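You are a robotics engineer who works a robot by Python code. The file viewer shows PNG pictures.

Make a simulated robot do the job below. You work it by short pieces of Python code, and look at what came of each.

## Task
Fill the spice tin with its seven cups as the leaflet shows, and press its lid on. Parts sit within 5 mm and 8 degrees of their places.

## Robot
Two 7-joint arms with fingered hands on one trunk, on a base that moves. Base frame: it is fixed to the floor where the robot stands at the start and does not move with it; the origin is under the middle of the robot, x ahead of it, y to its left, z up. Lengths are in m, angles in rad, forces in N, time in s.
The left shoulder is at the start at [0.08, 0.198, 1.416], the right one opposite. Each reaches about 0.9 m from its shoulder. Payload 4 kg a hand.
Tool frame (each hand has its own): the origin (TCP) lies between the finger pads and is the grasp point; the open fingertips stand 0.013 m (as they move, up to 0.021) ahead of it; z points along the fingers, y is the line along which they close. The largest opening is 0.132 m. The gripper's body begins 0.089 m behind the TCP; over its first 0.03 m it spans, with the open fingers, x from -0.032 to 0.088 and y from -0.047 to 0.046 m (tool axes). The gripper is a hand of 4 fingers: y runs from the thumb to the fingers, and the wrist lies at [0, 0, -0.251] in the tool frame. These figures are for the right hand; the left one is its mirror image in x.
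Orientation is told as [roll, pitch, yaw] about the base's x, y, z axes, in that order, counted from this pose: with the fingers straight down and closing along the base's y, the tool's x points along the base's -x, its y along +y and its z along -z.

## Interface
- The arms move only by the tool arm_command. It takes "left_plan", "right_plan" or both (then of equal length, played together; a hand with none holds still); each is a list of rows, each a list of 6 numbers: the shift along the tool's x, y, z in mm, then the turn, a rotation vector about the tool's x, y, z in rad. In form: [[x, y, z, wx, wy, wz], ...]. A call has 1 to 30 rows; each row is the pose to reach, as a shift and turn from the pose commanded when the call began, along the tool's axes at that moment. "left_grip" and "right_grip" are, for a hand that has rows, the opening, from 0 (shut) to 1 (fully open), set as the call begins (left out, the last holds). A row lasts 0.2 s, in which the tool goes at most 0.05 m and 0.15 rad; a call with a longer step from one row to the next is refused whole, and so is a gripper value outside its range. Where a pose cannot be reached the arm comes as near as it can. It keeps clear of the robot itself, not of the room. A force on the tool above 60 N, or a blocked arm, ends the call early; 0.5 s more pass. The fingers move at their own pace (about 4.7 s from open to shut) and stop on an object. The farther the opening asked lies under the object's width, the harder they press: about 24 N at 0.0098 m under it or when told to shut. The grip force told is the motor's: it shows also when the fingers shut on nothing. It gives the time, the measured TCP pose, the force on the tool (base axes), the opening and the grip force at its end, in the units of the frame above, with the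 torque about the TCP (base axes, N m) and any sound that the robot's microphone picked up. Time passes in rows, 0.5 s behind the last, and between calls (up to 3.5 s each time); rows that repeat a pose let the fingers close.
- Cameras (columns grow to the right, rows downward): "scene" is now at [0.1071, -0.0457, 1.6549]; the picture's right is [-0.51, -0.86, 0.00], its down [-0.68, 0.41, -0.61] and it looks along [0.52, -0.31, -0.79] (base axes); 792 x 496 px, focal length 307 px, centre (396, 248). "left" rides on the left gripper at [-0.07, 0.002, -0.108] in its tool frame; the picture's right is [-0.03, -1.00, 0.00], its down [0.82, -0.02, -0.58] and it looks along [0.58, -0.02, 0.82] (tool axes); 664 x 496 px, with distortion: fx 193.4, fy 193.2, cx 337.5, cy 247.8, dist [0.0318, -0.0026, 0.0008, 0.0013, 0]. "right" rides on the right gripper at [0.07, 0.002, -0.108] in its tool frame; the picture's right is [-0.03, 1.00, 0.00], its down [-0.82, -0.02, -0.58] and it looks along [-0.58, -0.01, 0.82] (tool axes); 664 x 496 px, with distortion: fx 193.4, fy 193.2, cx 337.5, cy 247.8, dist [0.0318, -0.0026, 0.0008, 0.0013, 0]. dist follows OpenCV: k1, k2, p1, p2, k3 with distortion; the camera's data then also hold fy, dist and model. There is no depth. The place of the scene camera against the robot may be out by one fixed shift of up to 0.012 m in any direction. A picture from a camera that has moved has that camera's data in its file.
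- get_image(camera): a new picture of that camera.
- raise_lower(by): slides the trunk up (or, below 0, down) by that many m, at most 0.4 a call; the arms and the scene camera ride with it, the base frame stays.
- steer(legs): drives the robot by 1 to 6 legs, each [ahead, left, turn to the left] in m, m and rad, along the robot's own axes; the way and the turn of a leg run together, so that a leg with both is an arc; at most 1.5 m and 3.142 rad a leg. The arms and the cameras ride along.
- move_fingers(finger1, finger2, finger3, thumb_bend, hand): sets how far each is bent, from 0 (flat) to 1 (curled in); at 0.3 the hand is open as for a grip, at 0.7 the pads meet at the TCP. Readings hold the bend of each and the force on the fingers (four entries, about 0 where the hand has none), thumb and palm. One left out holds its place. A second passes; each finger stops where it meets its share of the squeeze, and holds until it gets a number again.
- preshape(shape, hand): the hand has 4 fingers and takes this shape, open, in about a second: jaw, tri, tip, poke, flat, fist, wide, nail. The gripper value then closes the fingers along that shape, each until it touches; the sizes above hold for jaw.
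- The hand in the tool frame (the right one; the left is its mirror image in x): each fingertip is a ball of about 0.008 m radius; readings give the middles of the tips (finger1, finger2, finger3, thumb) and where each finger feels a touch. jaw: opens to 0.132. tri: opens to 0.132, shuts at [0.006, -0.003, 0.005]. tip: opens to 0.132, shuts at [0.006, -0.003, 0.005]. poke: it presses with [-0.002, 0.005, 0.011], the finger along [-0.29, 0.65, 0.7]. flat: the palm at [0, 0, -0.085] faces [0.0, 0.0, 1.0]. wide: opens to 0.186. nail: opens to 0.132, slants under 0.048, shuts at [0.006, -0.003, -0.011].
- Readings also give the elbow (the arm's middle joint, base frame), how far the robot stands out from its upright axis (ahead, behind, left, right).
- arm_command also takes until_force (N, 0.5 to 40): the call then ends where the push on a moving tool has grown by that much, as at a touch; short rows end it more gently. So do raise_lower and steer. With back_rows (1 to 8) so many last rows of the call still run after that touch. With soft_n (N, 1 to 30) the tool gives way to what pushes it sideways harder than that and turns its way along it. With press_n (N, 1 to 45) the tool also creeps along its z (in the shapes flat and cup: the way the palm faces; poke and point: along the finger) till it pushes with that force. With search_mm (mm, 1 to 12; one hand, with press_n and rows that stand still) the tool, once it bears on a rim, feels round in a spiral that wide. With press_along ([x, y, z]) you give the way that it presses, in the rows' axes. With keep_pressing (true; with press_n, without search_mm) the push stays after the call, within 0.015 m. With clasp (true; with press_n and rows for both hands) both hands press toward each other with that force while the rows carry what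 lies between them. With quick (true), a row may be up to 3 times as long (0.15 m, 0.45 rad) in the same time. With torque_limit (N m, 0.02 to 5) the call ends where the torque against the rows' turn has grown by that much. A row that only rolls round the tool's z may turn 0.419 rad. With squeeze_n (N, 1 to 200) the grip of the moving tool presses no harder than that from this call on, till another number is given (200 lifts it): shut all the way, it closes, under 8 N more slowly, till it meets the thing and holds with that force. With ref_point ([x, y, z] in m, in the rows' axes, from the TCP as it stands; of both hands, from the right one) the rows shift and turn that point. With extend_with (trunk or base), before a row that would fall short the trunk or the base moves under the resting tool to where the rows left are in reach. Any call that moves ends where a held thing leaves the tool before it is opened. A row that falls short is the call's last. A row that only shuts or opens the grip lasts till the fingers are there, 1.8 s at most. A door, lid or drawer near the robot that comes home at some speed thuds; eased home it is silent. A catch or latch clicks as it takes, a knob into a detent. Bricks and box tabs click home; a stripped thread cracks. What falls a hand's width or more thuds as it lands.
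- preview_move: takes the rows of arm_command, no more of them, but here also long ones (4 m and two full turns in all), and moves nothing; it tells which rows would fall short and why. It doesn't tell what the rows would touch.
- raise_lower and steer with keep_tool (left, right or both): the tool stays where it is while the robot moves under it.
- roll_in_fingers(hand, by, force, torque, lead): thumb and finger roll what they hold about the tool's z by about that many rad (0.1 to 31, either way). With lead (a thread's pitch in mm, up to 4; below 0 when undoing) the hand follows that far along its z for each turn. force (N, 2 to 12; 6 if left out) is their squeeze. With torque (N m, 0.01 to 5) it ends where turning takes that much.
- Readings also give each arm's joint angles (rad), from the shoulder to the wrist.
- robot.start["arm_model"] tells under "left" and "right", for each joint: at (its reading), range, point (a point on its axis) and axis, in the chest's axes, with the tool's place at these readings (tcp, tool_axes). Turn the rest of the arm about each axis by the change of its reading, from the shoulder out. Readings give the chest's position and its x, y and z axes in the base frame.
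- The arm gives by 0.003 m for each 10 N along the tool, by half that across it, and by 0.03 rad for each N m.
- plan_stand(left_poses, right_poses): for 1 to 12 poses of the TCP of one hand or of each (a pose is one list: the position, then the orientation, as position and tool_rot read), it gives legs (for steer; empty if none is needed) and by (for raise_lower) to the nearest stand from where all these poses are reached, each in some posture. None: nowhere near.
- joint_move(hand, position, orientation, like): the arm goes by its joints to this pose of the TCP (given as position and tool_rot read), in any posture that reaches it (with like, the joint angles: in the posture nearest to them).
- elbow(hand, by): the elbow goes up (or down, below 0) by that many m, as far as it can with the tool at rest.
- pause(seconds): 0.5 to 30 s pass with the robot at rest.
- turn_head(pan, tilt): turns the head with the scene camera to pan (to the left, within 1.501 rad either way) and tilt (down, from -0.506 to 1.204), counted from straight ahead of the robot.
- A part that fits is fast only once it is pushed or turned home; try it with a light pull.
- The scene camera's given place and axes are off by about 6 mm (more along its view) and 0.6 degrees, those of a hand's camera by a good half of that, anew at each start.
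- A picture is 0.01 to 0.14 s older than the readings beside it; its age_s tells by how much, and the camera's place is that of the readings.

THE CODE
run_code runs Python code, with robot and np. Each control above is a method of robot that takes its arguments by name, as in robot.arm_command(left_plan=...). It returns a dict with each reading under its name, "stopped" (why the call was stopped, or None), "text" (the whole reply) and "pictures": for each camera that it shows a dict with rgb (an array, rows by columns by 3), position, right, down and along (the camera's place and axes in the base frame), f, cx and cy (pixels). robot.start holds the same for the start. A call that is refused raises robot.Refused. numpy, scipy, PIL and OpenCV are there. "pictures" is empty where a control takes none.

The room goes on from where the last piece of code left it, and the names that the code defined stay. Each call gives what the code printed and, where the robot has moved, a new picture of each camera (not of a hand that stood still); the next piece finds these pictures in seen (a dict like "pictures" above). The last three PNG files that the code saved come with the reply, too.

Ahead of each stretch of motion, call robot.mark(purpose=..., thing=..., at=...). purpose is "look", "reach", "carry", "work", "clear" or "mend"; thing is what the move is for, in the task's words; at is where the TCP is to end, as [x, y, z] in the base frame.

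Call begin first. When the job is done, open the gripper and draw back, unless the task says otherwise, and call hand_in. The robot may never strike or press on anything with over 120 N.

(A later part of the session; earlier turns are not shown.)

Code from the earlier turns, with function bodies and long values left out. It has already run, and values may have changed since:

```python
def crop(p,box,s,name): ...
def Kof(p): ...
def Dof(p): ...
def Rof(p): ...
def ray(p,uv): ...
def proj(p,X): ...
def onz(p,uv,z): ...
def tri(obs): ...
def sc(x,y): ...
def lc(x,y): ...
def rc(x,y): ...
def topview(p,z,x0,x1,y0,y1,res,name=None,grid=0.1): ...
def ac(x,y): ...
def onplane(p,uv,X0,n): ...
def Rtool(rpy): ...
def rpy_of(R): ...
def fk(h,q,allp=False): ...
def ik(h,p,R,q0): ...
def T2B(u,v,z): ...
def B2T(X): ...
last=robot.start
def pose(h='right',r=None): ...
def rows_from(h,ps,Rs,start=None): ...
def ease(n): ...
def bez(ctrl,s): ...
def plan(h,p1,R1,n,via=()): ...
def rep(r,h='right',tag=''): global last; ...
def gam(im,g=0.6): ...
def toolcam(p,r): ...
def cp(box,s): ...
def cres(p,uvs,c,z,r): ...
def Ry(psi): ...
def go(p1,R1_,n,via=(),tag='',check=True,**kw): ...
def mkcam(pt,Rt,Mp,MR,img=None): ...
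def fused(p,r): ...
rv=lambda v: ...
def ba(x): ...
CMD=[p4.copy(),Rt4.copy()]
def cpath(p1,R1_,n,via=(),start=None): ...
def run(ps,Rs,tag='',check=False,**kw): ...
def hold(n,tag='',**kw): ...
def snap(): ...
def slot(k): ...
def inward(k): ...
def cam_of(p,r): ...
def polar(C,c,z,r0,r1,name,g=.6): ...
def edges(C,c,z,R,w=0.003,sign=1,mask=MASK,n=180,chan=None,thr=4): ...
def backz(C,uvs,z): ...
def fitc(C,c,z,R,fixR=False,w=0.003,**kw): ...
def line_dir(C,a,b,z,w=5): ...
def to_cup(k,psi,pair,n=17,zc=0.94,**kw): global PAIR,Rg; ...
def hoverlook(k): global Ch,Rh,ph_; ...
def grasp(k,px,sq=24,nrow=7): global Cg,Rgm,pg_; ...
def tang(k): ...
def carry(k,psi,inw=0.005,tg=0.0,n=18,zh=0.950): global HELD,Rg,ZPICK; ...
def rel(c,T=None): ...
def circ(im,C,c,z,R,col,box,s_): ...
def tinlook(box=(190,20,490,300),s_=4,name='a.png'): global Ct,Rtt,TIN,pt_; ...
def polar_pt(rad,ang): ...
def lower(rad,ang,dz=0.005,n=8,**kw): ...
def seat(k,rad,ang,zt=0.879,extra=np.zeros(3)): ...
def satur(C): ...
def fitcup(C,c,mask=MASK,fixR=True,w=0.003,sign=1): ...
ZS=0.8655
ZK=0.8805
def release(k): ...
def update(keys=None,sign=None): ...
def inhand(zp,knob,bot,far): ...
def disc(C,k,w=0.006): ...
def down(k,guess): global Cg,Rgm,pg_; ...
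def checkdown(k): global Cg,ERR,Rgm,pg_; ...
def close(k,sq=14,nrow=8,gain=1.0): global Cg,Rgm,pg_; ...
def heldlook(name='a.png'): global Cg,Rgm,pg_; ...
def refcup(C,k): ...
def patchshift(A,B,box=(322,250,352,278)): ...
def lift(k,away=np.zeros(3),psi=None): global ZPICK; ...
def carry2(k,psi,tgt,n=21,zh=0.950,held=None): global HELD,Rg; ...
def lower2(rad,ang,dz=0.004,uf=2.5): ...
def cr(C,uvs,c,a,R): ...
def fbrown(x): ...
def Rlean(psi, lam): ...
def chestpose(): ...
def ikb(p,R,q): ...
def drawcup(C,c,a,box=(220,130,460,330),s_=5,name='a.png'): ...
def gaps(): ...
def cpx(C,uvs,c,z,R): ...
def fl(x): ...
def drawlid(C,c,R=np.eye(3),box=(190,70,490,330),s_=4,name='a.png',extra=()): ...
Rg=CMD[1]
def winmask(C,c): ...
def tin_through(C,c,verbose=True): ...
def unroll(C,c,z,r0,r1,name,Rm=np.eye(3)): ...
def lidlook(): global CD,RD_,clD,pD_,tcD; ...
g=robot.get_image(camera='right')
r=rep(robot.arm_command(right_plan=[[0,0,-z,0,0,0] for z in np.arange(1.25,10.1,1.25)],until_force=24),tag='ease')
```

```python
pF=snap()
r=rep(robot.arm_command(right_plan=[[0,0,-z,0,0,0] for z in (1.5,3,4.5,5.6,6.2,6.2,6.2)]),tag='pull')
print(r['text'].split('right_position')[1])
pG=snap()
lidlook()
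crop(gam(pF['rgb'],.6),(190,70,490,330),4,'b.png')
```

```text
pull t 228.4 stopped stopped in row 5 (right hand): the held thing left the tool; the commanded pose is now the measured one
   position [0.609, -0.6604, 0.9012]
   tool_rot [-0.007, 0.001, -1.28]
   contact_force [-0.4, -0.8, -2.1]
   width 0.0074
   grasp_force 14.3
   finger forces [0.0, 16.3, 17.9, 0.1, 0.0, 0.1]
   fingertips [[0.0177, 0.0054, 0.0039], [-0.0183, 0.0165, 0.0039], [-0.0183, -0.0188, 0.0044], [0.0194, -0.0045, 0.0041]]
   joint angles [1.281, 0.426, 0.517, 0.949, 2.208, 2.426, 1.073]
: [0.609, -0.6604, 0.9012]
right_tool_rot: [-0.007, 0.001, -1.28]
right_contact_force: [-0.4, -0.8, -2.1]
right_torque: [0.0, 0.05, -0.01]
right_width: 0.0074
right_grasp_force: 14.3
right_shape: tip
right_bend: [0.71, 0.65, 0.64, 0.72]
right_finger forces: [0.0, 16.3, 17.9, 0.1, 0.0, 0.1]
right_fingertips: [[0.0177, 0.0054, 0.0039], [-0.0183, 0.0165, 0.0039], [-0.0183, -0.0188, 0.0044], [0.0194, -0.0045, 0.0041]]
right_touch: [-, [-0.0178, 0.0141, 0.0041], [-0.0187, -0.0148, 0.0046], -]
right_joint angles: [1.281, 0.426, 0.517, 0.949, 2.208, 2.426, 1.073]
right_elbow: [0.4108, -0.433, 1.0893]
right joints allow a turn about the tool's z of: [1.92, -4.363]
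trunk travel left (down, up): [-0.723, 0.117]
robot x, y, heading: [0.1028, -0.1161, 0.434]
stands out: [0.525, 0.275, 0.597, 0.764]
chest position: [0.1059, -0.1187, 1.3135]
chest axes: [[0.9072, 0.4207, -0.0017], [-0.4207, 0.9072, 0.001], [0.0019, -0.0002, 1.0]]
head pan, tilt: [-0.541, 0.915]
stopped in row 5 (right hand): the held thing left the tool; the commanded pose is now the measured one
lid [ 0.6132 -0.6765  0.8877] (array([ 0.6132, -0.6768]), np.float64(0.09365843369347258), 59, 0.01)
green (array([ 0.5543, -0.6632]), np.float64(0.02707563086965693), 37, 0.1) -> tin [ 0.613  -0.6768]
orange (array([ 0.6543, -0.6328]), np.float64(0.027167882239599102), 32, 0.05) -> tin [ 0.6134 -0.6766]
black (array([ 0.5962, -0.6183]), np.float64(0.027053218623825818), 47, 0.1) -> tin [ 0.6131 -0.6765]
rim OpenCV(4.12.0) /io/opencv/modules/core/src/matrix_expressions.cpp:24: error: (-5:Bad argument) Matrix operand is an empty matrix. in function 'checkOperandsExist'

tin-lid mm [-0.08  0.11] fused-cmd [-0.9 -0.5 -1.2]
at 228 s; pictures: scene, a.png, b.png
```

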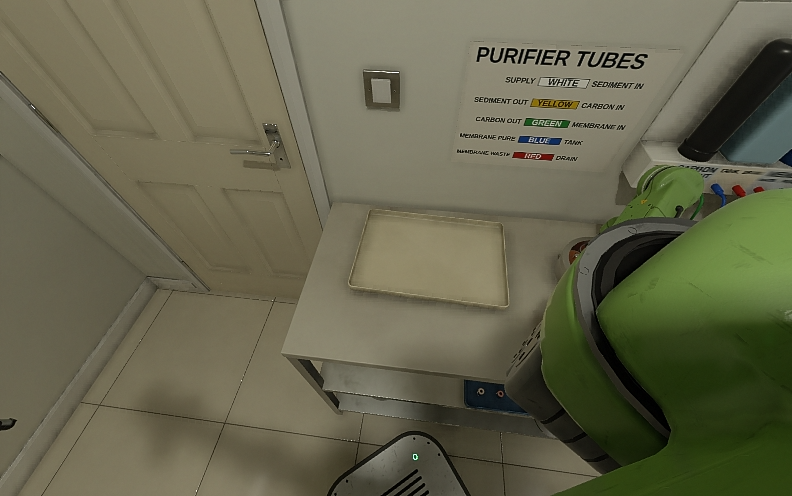

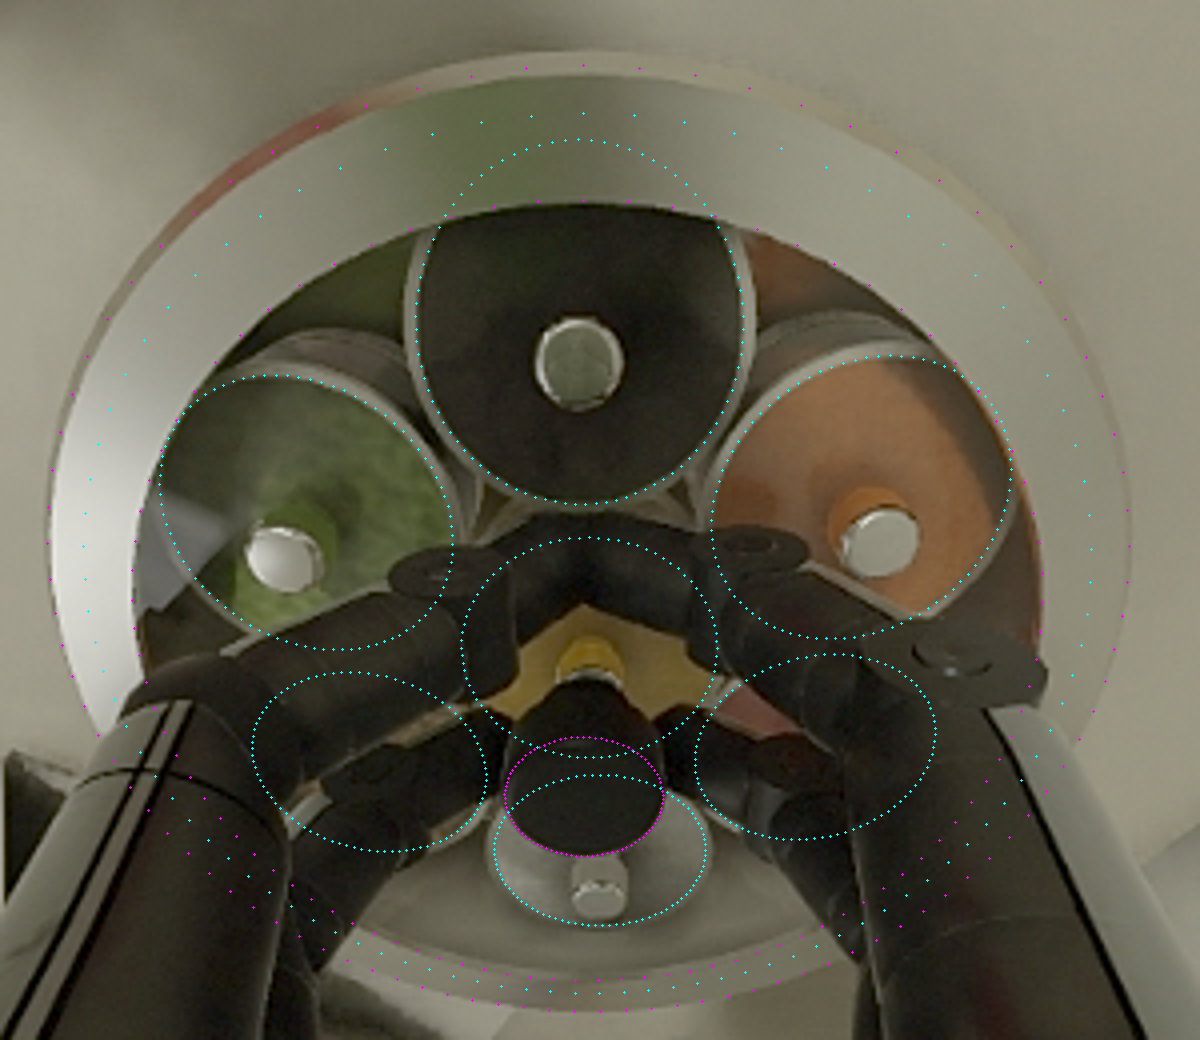

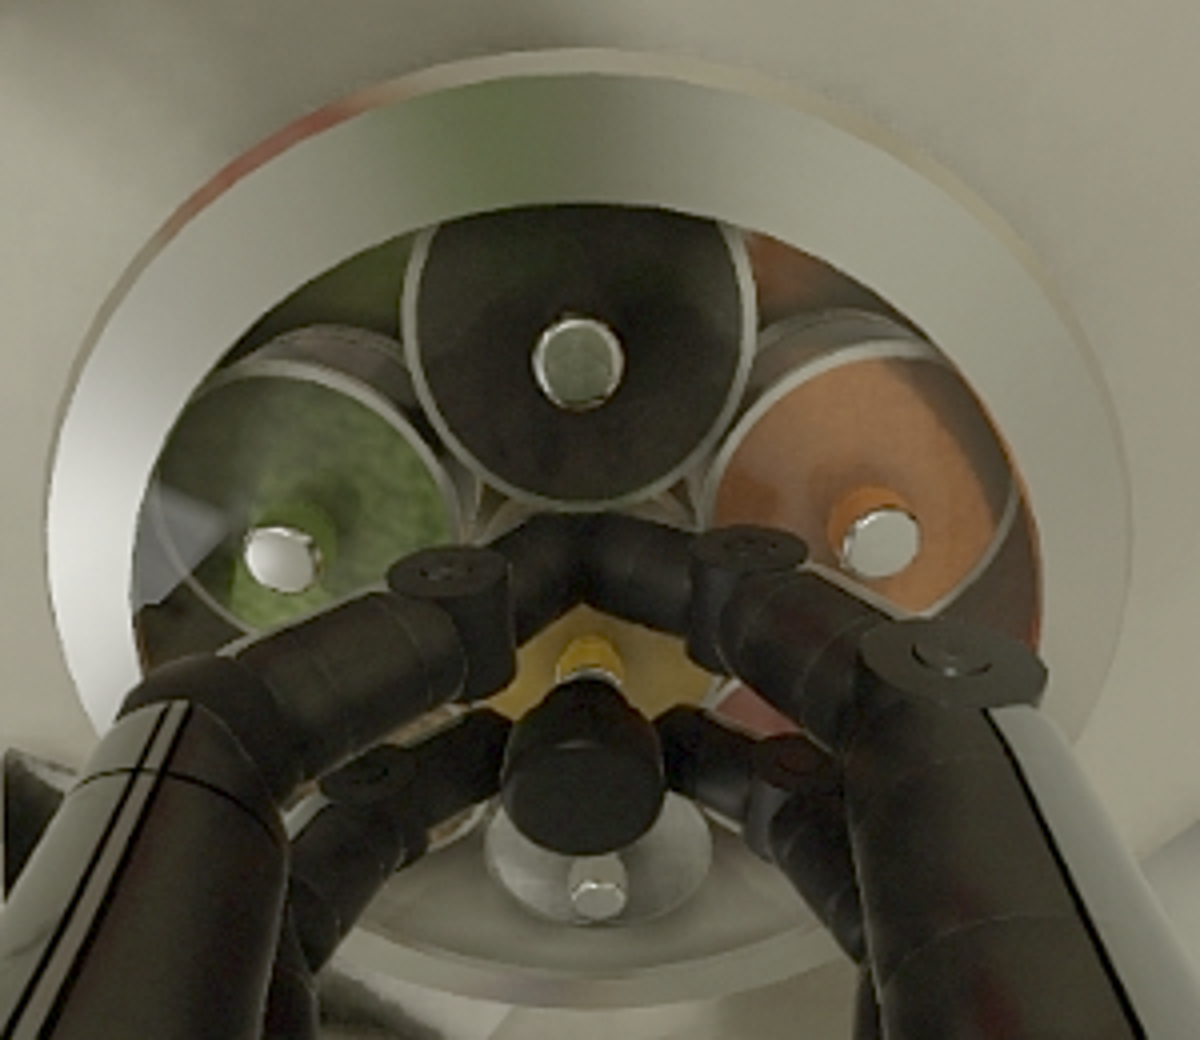

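```python
r=rep(robot.arm_command(right_plan=[[0,0,-z,0,0,0] for z in (0.8,1.6,2.2,2.2,2.2,2.2)]),tag='pull')
print(r['text'].split('right_position')[1])
pH=snap()
lidlook()
crop(gam(pG['rgb'],.6),(190,70,490,330),4,'b.png')
```

```text
pull t 231.7 stopped None
   position [0.6087, -0.6582, 0.9022]
   tool_rot [-0.005, 0.0, -1.281]
   contact_force [-1.1, 1.0, -2.4]
   width 0.0075
   grasp_force 2.8
   finger forces [0.0, 4.8, 4.2, 0.1, 0.0, 0.0]
   fingertips [[0.0178, 0.0074, 0.004], [-0.0177, 0.0181, 0.0047], [-0.0182, -0.0198, 0.0048], [0.0192, -0.0064, 0.0039]]
   joint angles [1.283, 0.424, 0.52, 0.948, 2.206, 2.431, 1.072]
: [0.6087, -0.6582, 0.9022]
right_tool_rot: [-0.005, 0.0, -1.281]
right_contact_force: [-1.1, 1.0, -2.4]
right_mean force: [-0.32, 0.1, -2.58]
right_torque: [0.04, 0.03, -0.01]
right_width: 0.0075
right_grasp_force: 2.8
right_shape: tip
right_bend: [0.71, 0.64, 0.63, 0.71]
right_finger forces: [0.0, 4.8, 4.2, 0.1, 0.0, 0.0]
right_fingertips: [[0.0178, 0.0074, 0.004], [-0.0177, 0.0181, 0.0047], [-0.0182, -0.0198, 0.0048], [0.0192, -0.0064, 0.0039]]
right_touch: [-, [-0.0184, 0.0146, 0.0053], [-0.019, -0.0151, 0.0042], -]
right_joint angles: [1.283, 0.424, 0.52, 0.948, 2.206, 2.431, 1.072]
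right_elbow: [0.4109, -0.4343, 1.0916]
right joints allow a turn about the tool's z of: [1.92, -4.363]
trunk travel left (down, up): [-0.723, 0.117]
robot x, y, heading: [0.1028, -0.1161, 0.434]
stands out: [0.525, 0.275, 0.597, 0.764]
chest position: [0.1059, -0.1186, 1.3135]
chest axes: [[0.9072, 0.4207, -0.0017], [-0.4207, 0.9072, 0.0009], [0.0019, -0.0001, 1.0]]
head pan, tilt: [-0.541, 0.915]
lid [ 0.6129 -0.6751  0.8885] (array([ 0.6128, -0.6748]), np.float64(0.09280014381915143), 59, 0.0)
green (array([ 0.5542, -0.6619]), np.float64(0.02703099367500839), 37, 0.08) -> tin [ 0.6128 -0.6755]
orange (array([ 0.654 , -0.6316]), np.float64(0.027158971327383312), 35, 0.01) -> tin [ 0.613  -0.6755]
black (array([ 0.596 , -0.6172]), np.float64(0.027001528690779302), 47, 0.02) -> tin [ 0.6129 -0.6754]
rim OpenCV(4.12.0) /io/opencv/modules/core/src/matrix_expressions.cpp:24: error: (-5:Bad argument) Matrix operand is an empty matrix. in function 'checkOperandsExist'

tin-lid mm [ 0.13 -0.66] fused-cmd [-1.2  0.9 -0.3]
at 232 s; pictures: scene, a.png, b.png
```

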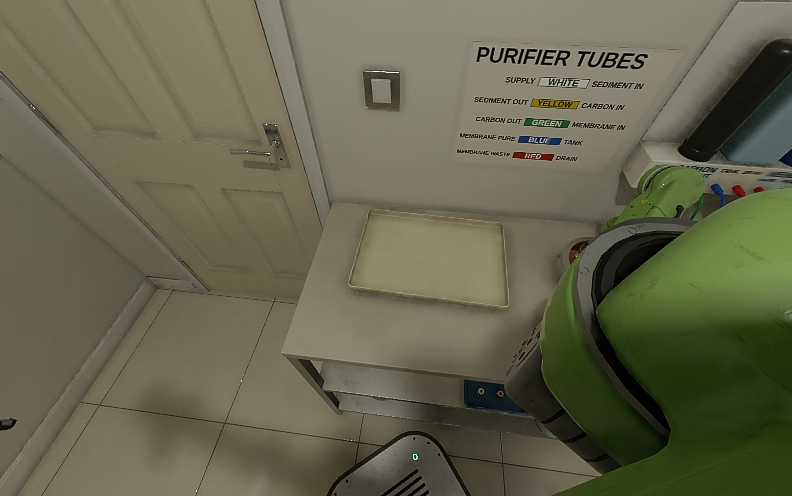

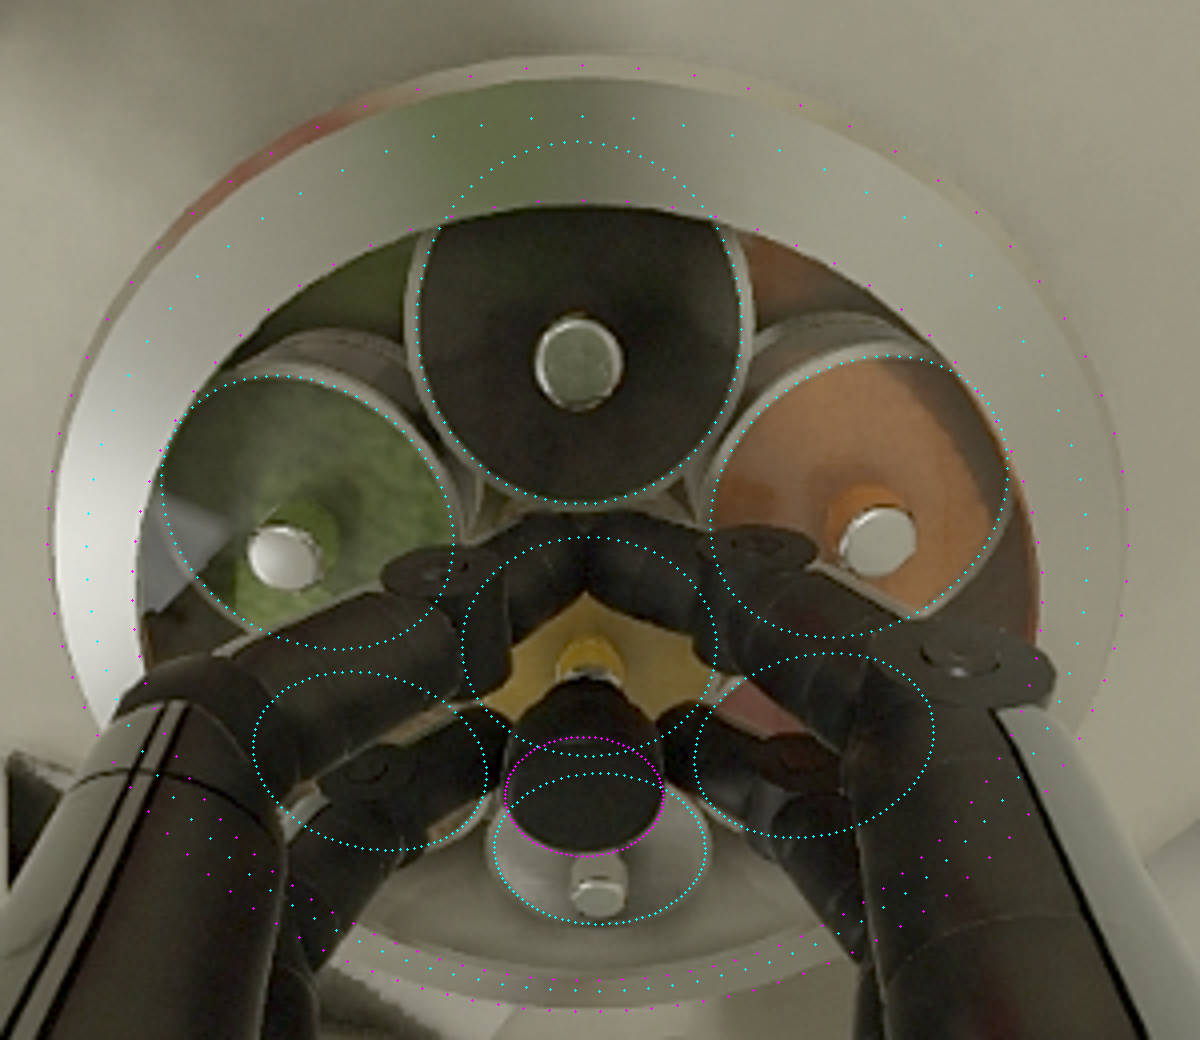

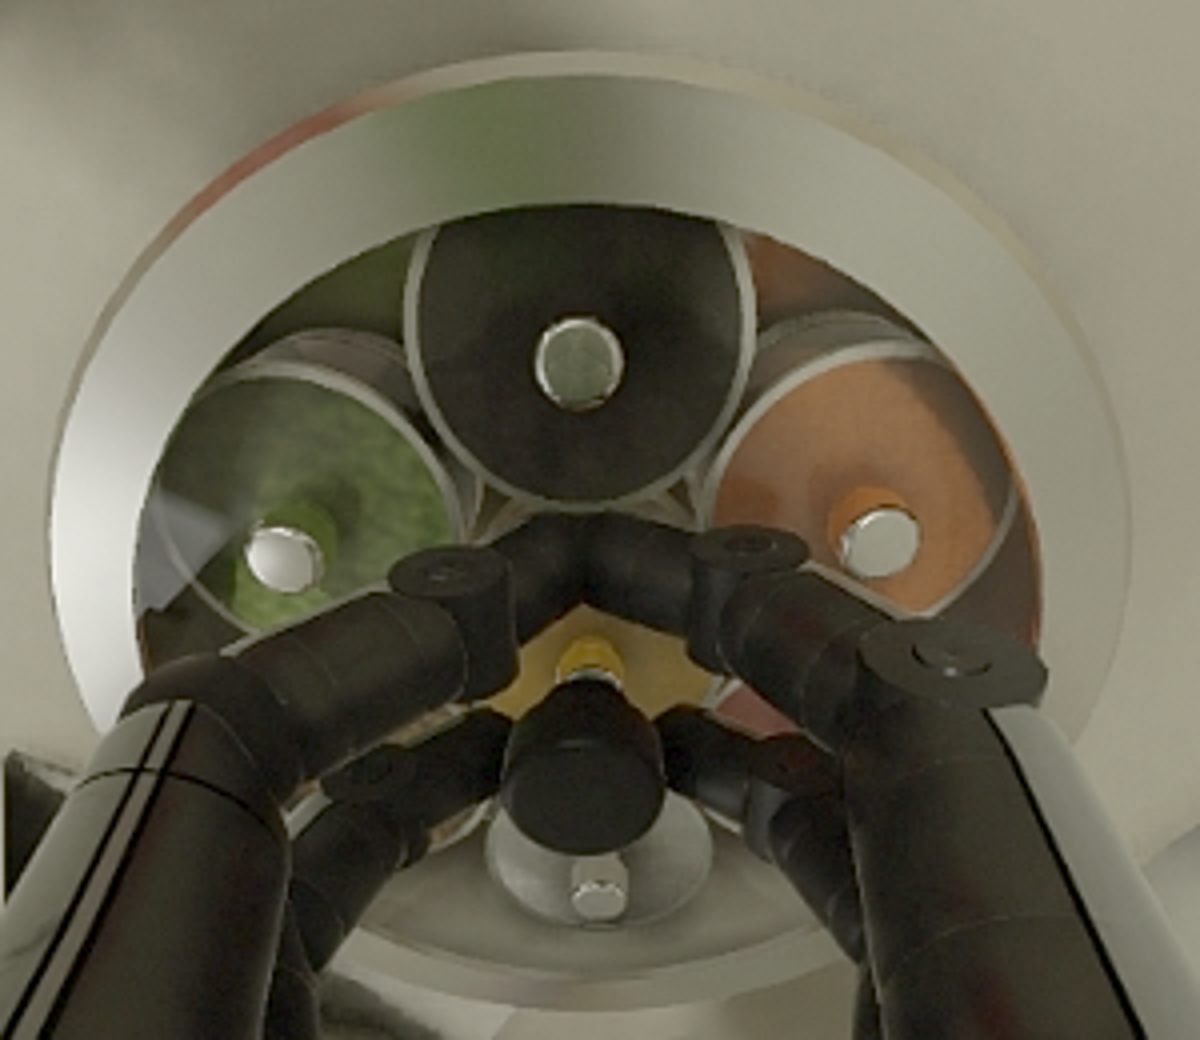

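```python
CMD[0]=pD_+[0,0,0.0012]; CMD[1]=Rg
end=np.array([0.575,-0.615,1.02])
robot.mark(purpose="clear",thing="lid",at=end.tolist())
ps,Rs=cpath(end,Rg,11,via=[CMD[0]+[0,0,0.08]])
print(robot.preview_move(right_plan=rows_from('right',ps,Rs,start=CMD))['text'])
r=hold(5,'release lid',right_grip=0.42)
print(r['right_touch'])
if max(r['right_finger forces'])<0.6 and r['right_fingertips'][1][1]>0.026:
    r=run(ps,Rs,'clear',check=True,right_grip=1.0)
pZ=snap(); CZ,pZ_,RZ_=cam_of(pZ,last)
crop(gam(pZ['rgb'],.6),(230,120,470,340),5,'a.png')
```

```text
every row is in reach
right fingertips at the last pose, as now bent (base frame): [[0.577, -0.596, 1.014], [0.598, -0.627, 1.014], [0.561, -0.638, 1.014], [0.564, -0.599, 1.015]]
release lid t 233.6 stopped None
   position [0.6075, -0.66, 0.9023]
   tool_rot [-0.005, -0.001, -1.281]
   contact_force [-1.5, -0.3, 0.0]
   width 0.0557
   grasp_force 0.1
   finger forces [0.0, 0.0, 0.1, 0.0, 0.0, 0.1]
   fingertips [[0.0184, 0.0355, 0.006], [-0.0182, 0.0363, 0.0044], [-0.0183, -0.0343, 0.0052], [0.018, -0.0358, 0.0047]]
   joint angles [1.283, 0.424, 0.522, 0.949, 2.204, 2.433, 1.07]
   read-cmd mm [-1.1 -1.5 -0.8] rot [-0.0024  0.0045 -0.0018] chest z 1.3136 []
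Traceback (most recent call last):
  File "code100", line 7, in <module>
    print(r['right_touch'])
          ~^^^^^^^^^^^^^^^
KeyError: 'right_touch'
at 234 s; pictures: scene, right
```

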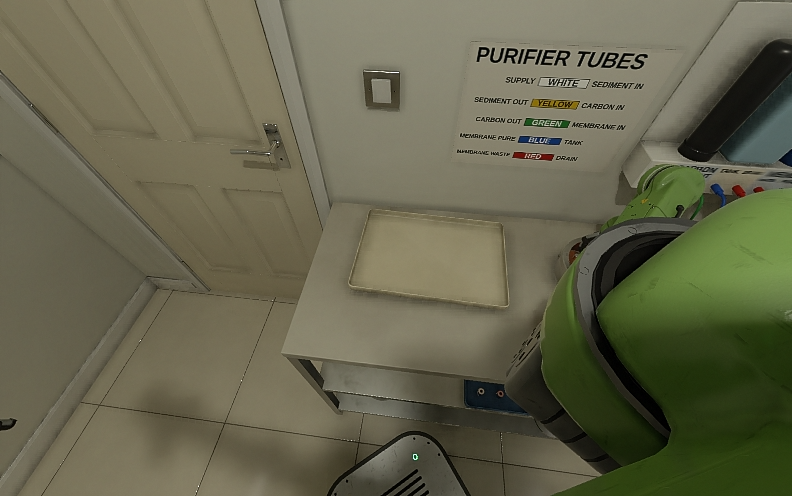

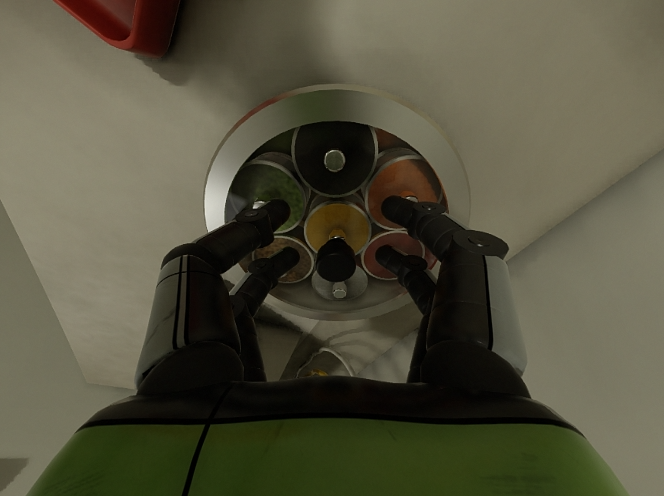

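```python
r=run(ps,Rs,'clear',check=True,right_grip=1.0)
pZ=snap(); CZ,pZ_,RZ_=cam_of(pZ,last)
crop(gam(pZ['rgb'],.6),(230,120,470,340),5,'a.png')
```

```text
clear t 237.0 stopped None
   position [0.5744, -0.6147, 1.0204]
   tool_rot [-0.005, -0.001, -1.281]
   contact_force [-0.4, 0.0, 0.1]
   width 0.132
   grasp_force 0.1
   finger forces [0.0, 0.0, 0.1, 0.0, 0.0, 0.0]
   fingertips [[0.0179, 0.0733, 0.0054], [-0.0172, 0.0746, 0.0057], [-0.0183, -0.074, 0.0055], [0.0186, -0.0736, 0.0054]]
   joint angles [1.276, 0.091, 1.342, 0.632, 1.826, 2.878, 0.698]
   read-cmd mm [-0.6  0.3  0.4] rot [-0.0024  0.0045 -0.0018] chest z 1.3136 []
at 237 s; pictures: scene, right, a.png
```

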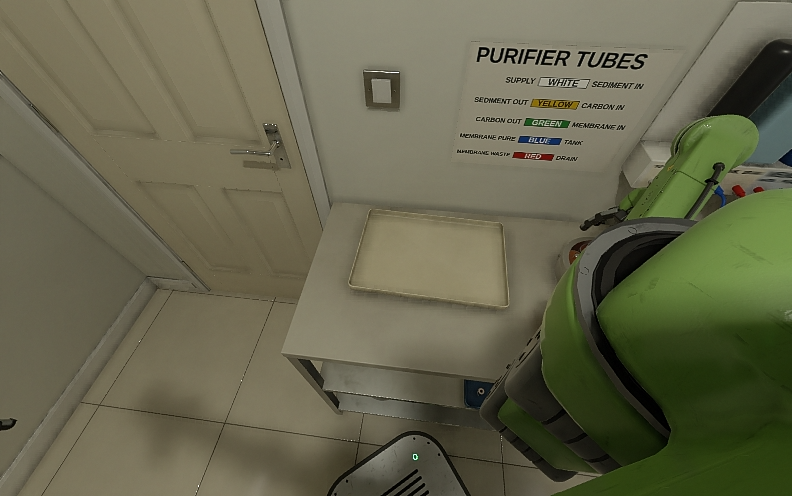

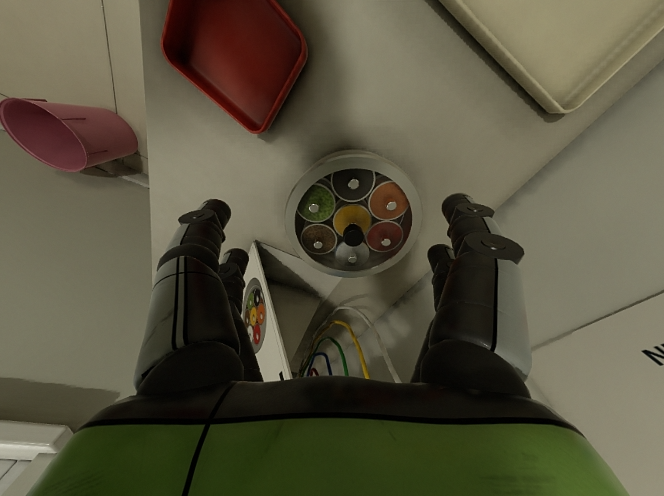

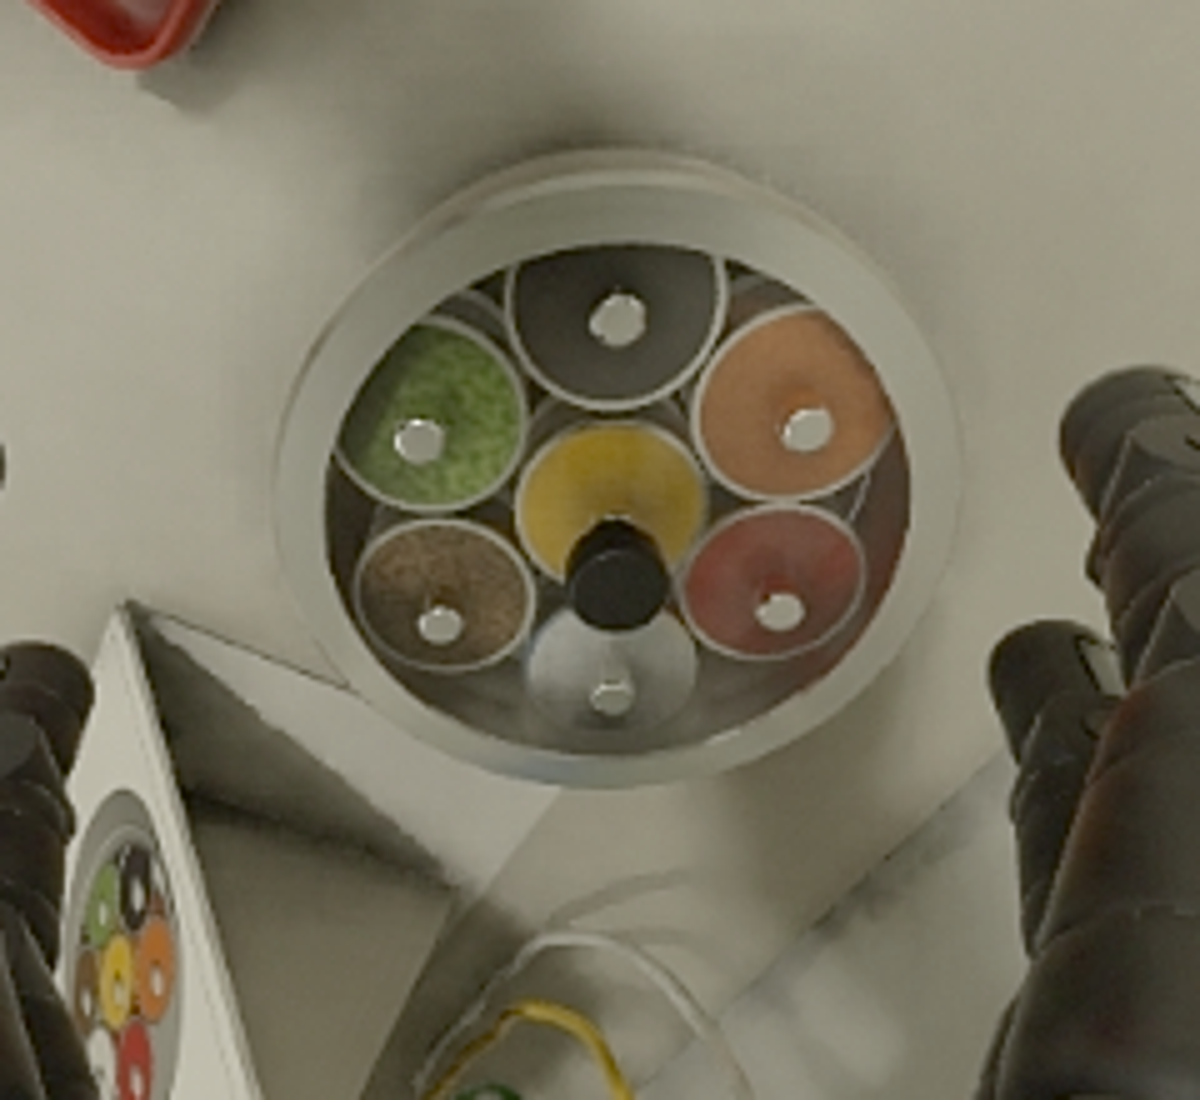

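```python
ol=fitc(CZ,[0.6128,-0.6758],0.8885,0.0795,w=0.003,sign=1,mask=None,thr=2); print('lid window',ol)
box=np.array([230,120]); kn={'black':(618,321),'orange':(807,430),'red':(780,613),'white':(611,700),'brown':(439,626),'green':(419,441)}
P={k:onz(CZ,(np.array(v)+.5)/5-.5+box,ZK) for k,v in kn.items()}
cen=np.mean(list(P.values()),0); print('ring centre',cen)
for k,p in P.items(): print(k,rel(p,cen),rel(p,np.r_[0.6128,-0.6758,0]))
print('yellow',rel(fitc(CZ,cen,ZS,0.027,w=0.0025,chan=satur(CZ),n=90,sign=1,thr=2,mask=None)[0],cen))
drawlid(CZ,np.r_[cen[:2],0.8885],box=(230,120,470,340),s_=5,name='a.png')
```

```text
lid window (array([ 0.612 , -0.6746]), np.float64(0.08072779506883601), 180, 0.48)
ring centre [ 0.6124 -0.6756  0.8805]
black (61.1, 119.4) (61.4, 119.7)
orange (60.3, 60.3) (60.2, 60.7)
red (59.3, 0.9) (58.8, 1.1)
white (61.7, -59.2) (61.4, -59.5)
brown (61.2, -119.5) (61.3, -119.9)
green (60.8, -179.7) (61.2, -179.8)
yellow (0.5, 19.1)
at 237 s; pictures: a.png
```

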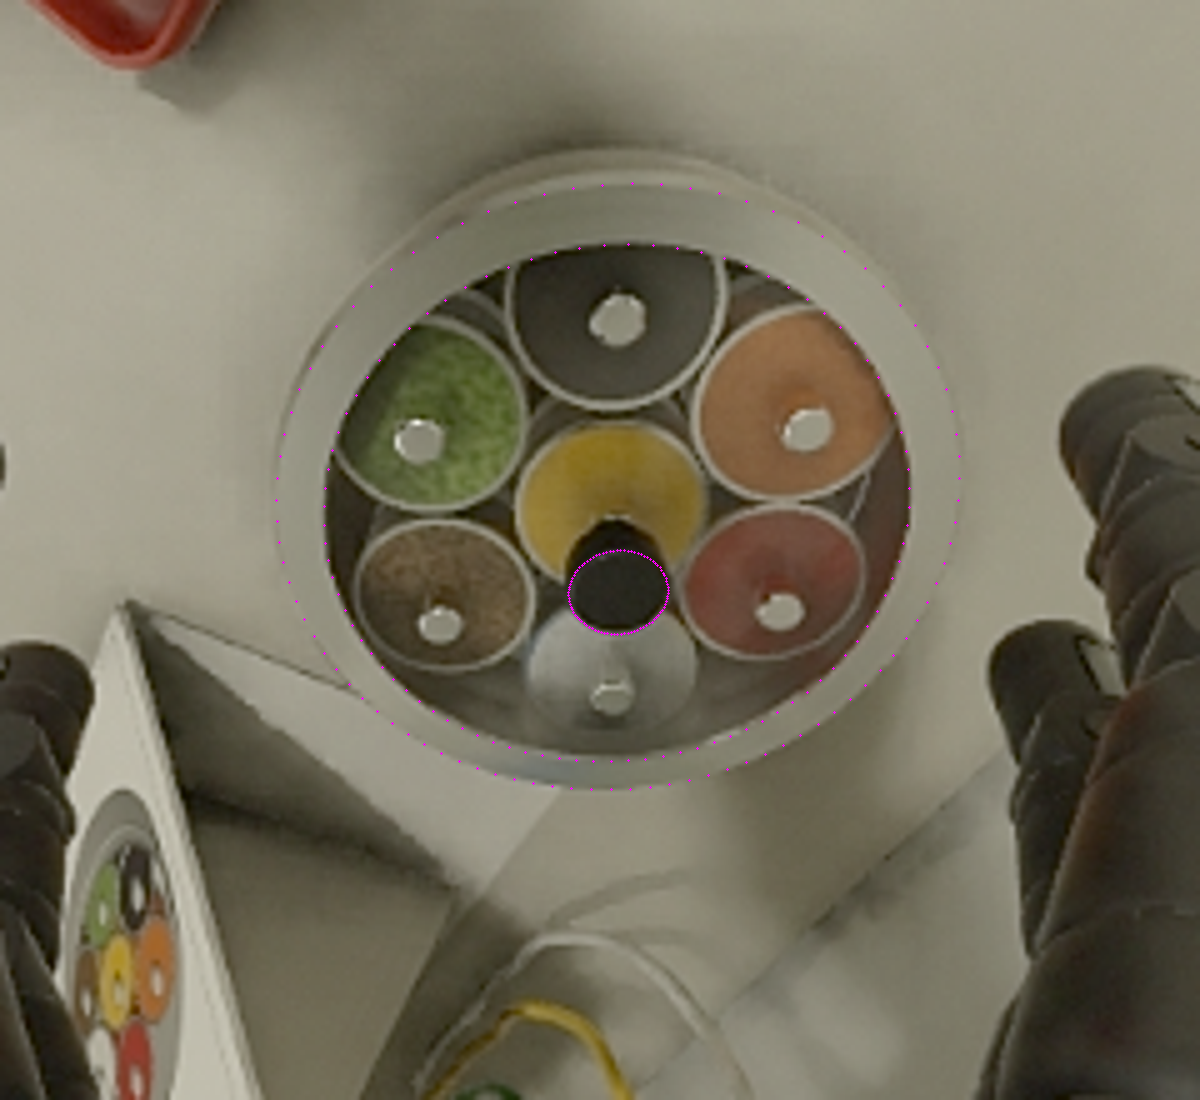

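Request:
hand_in()

```text
Handed in.
```

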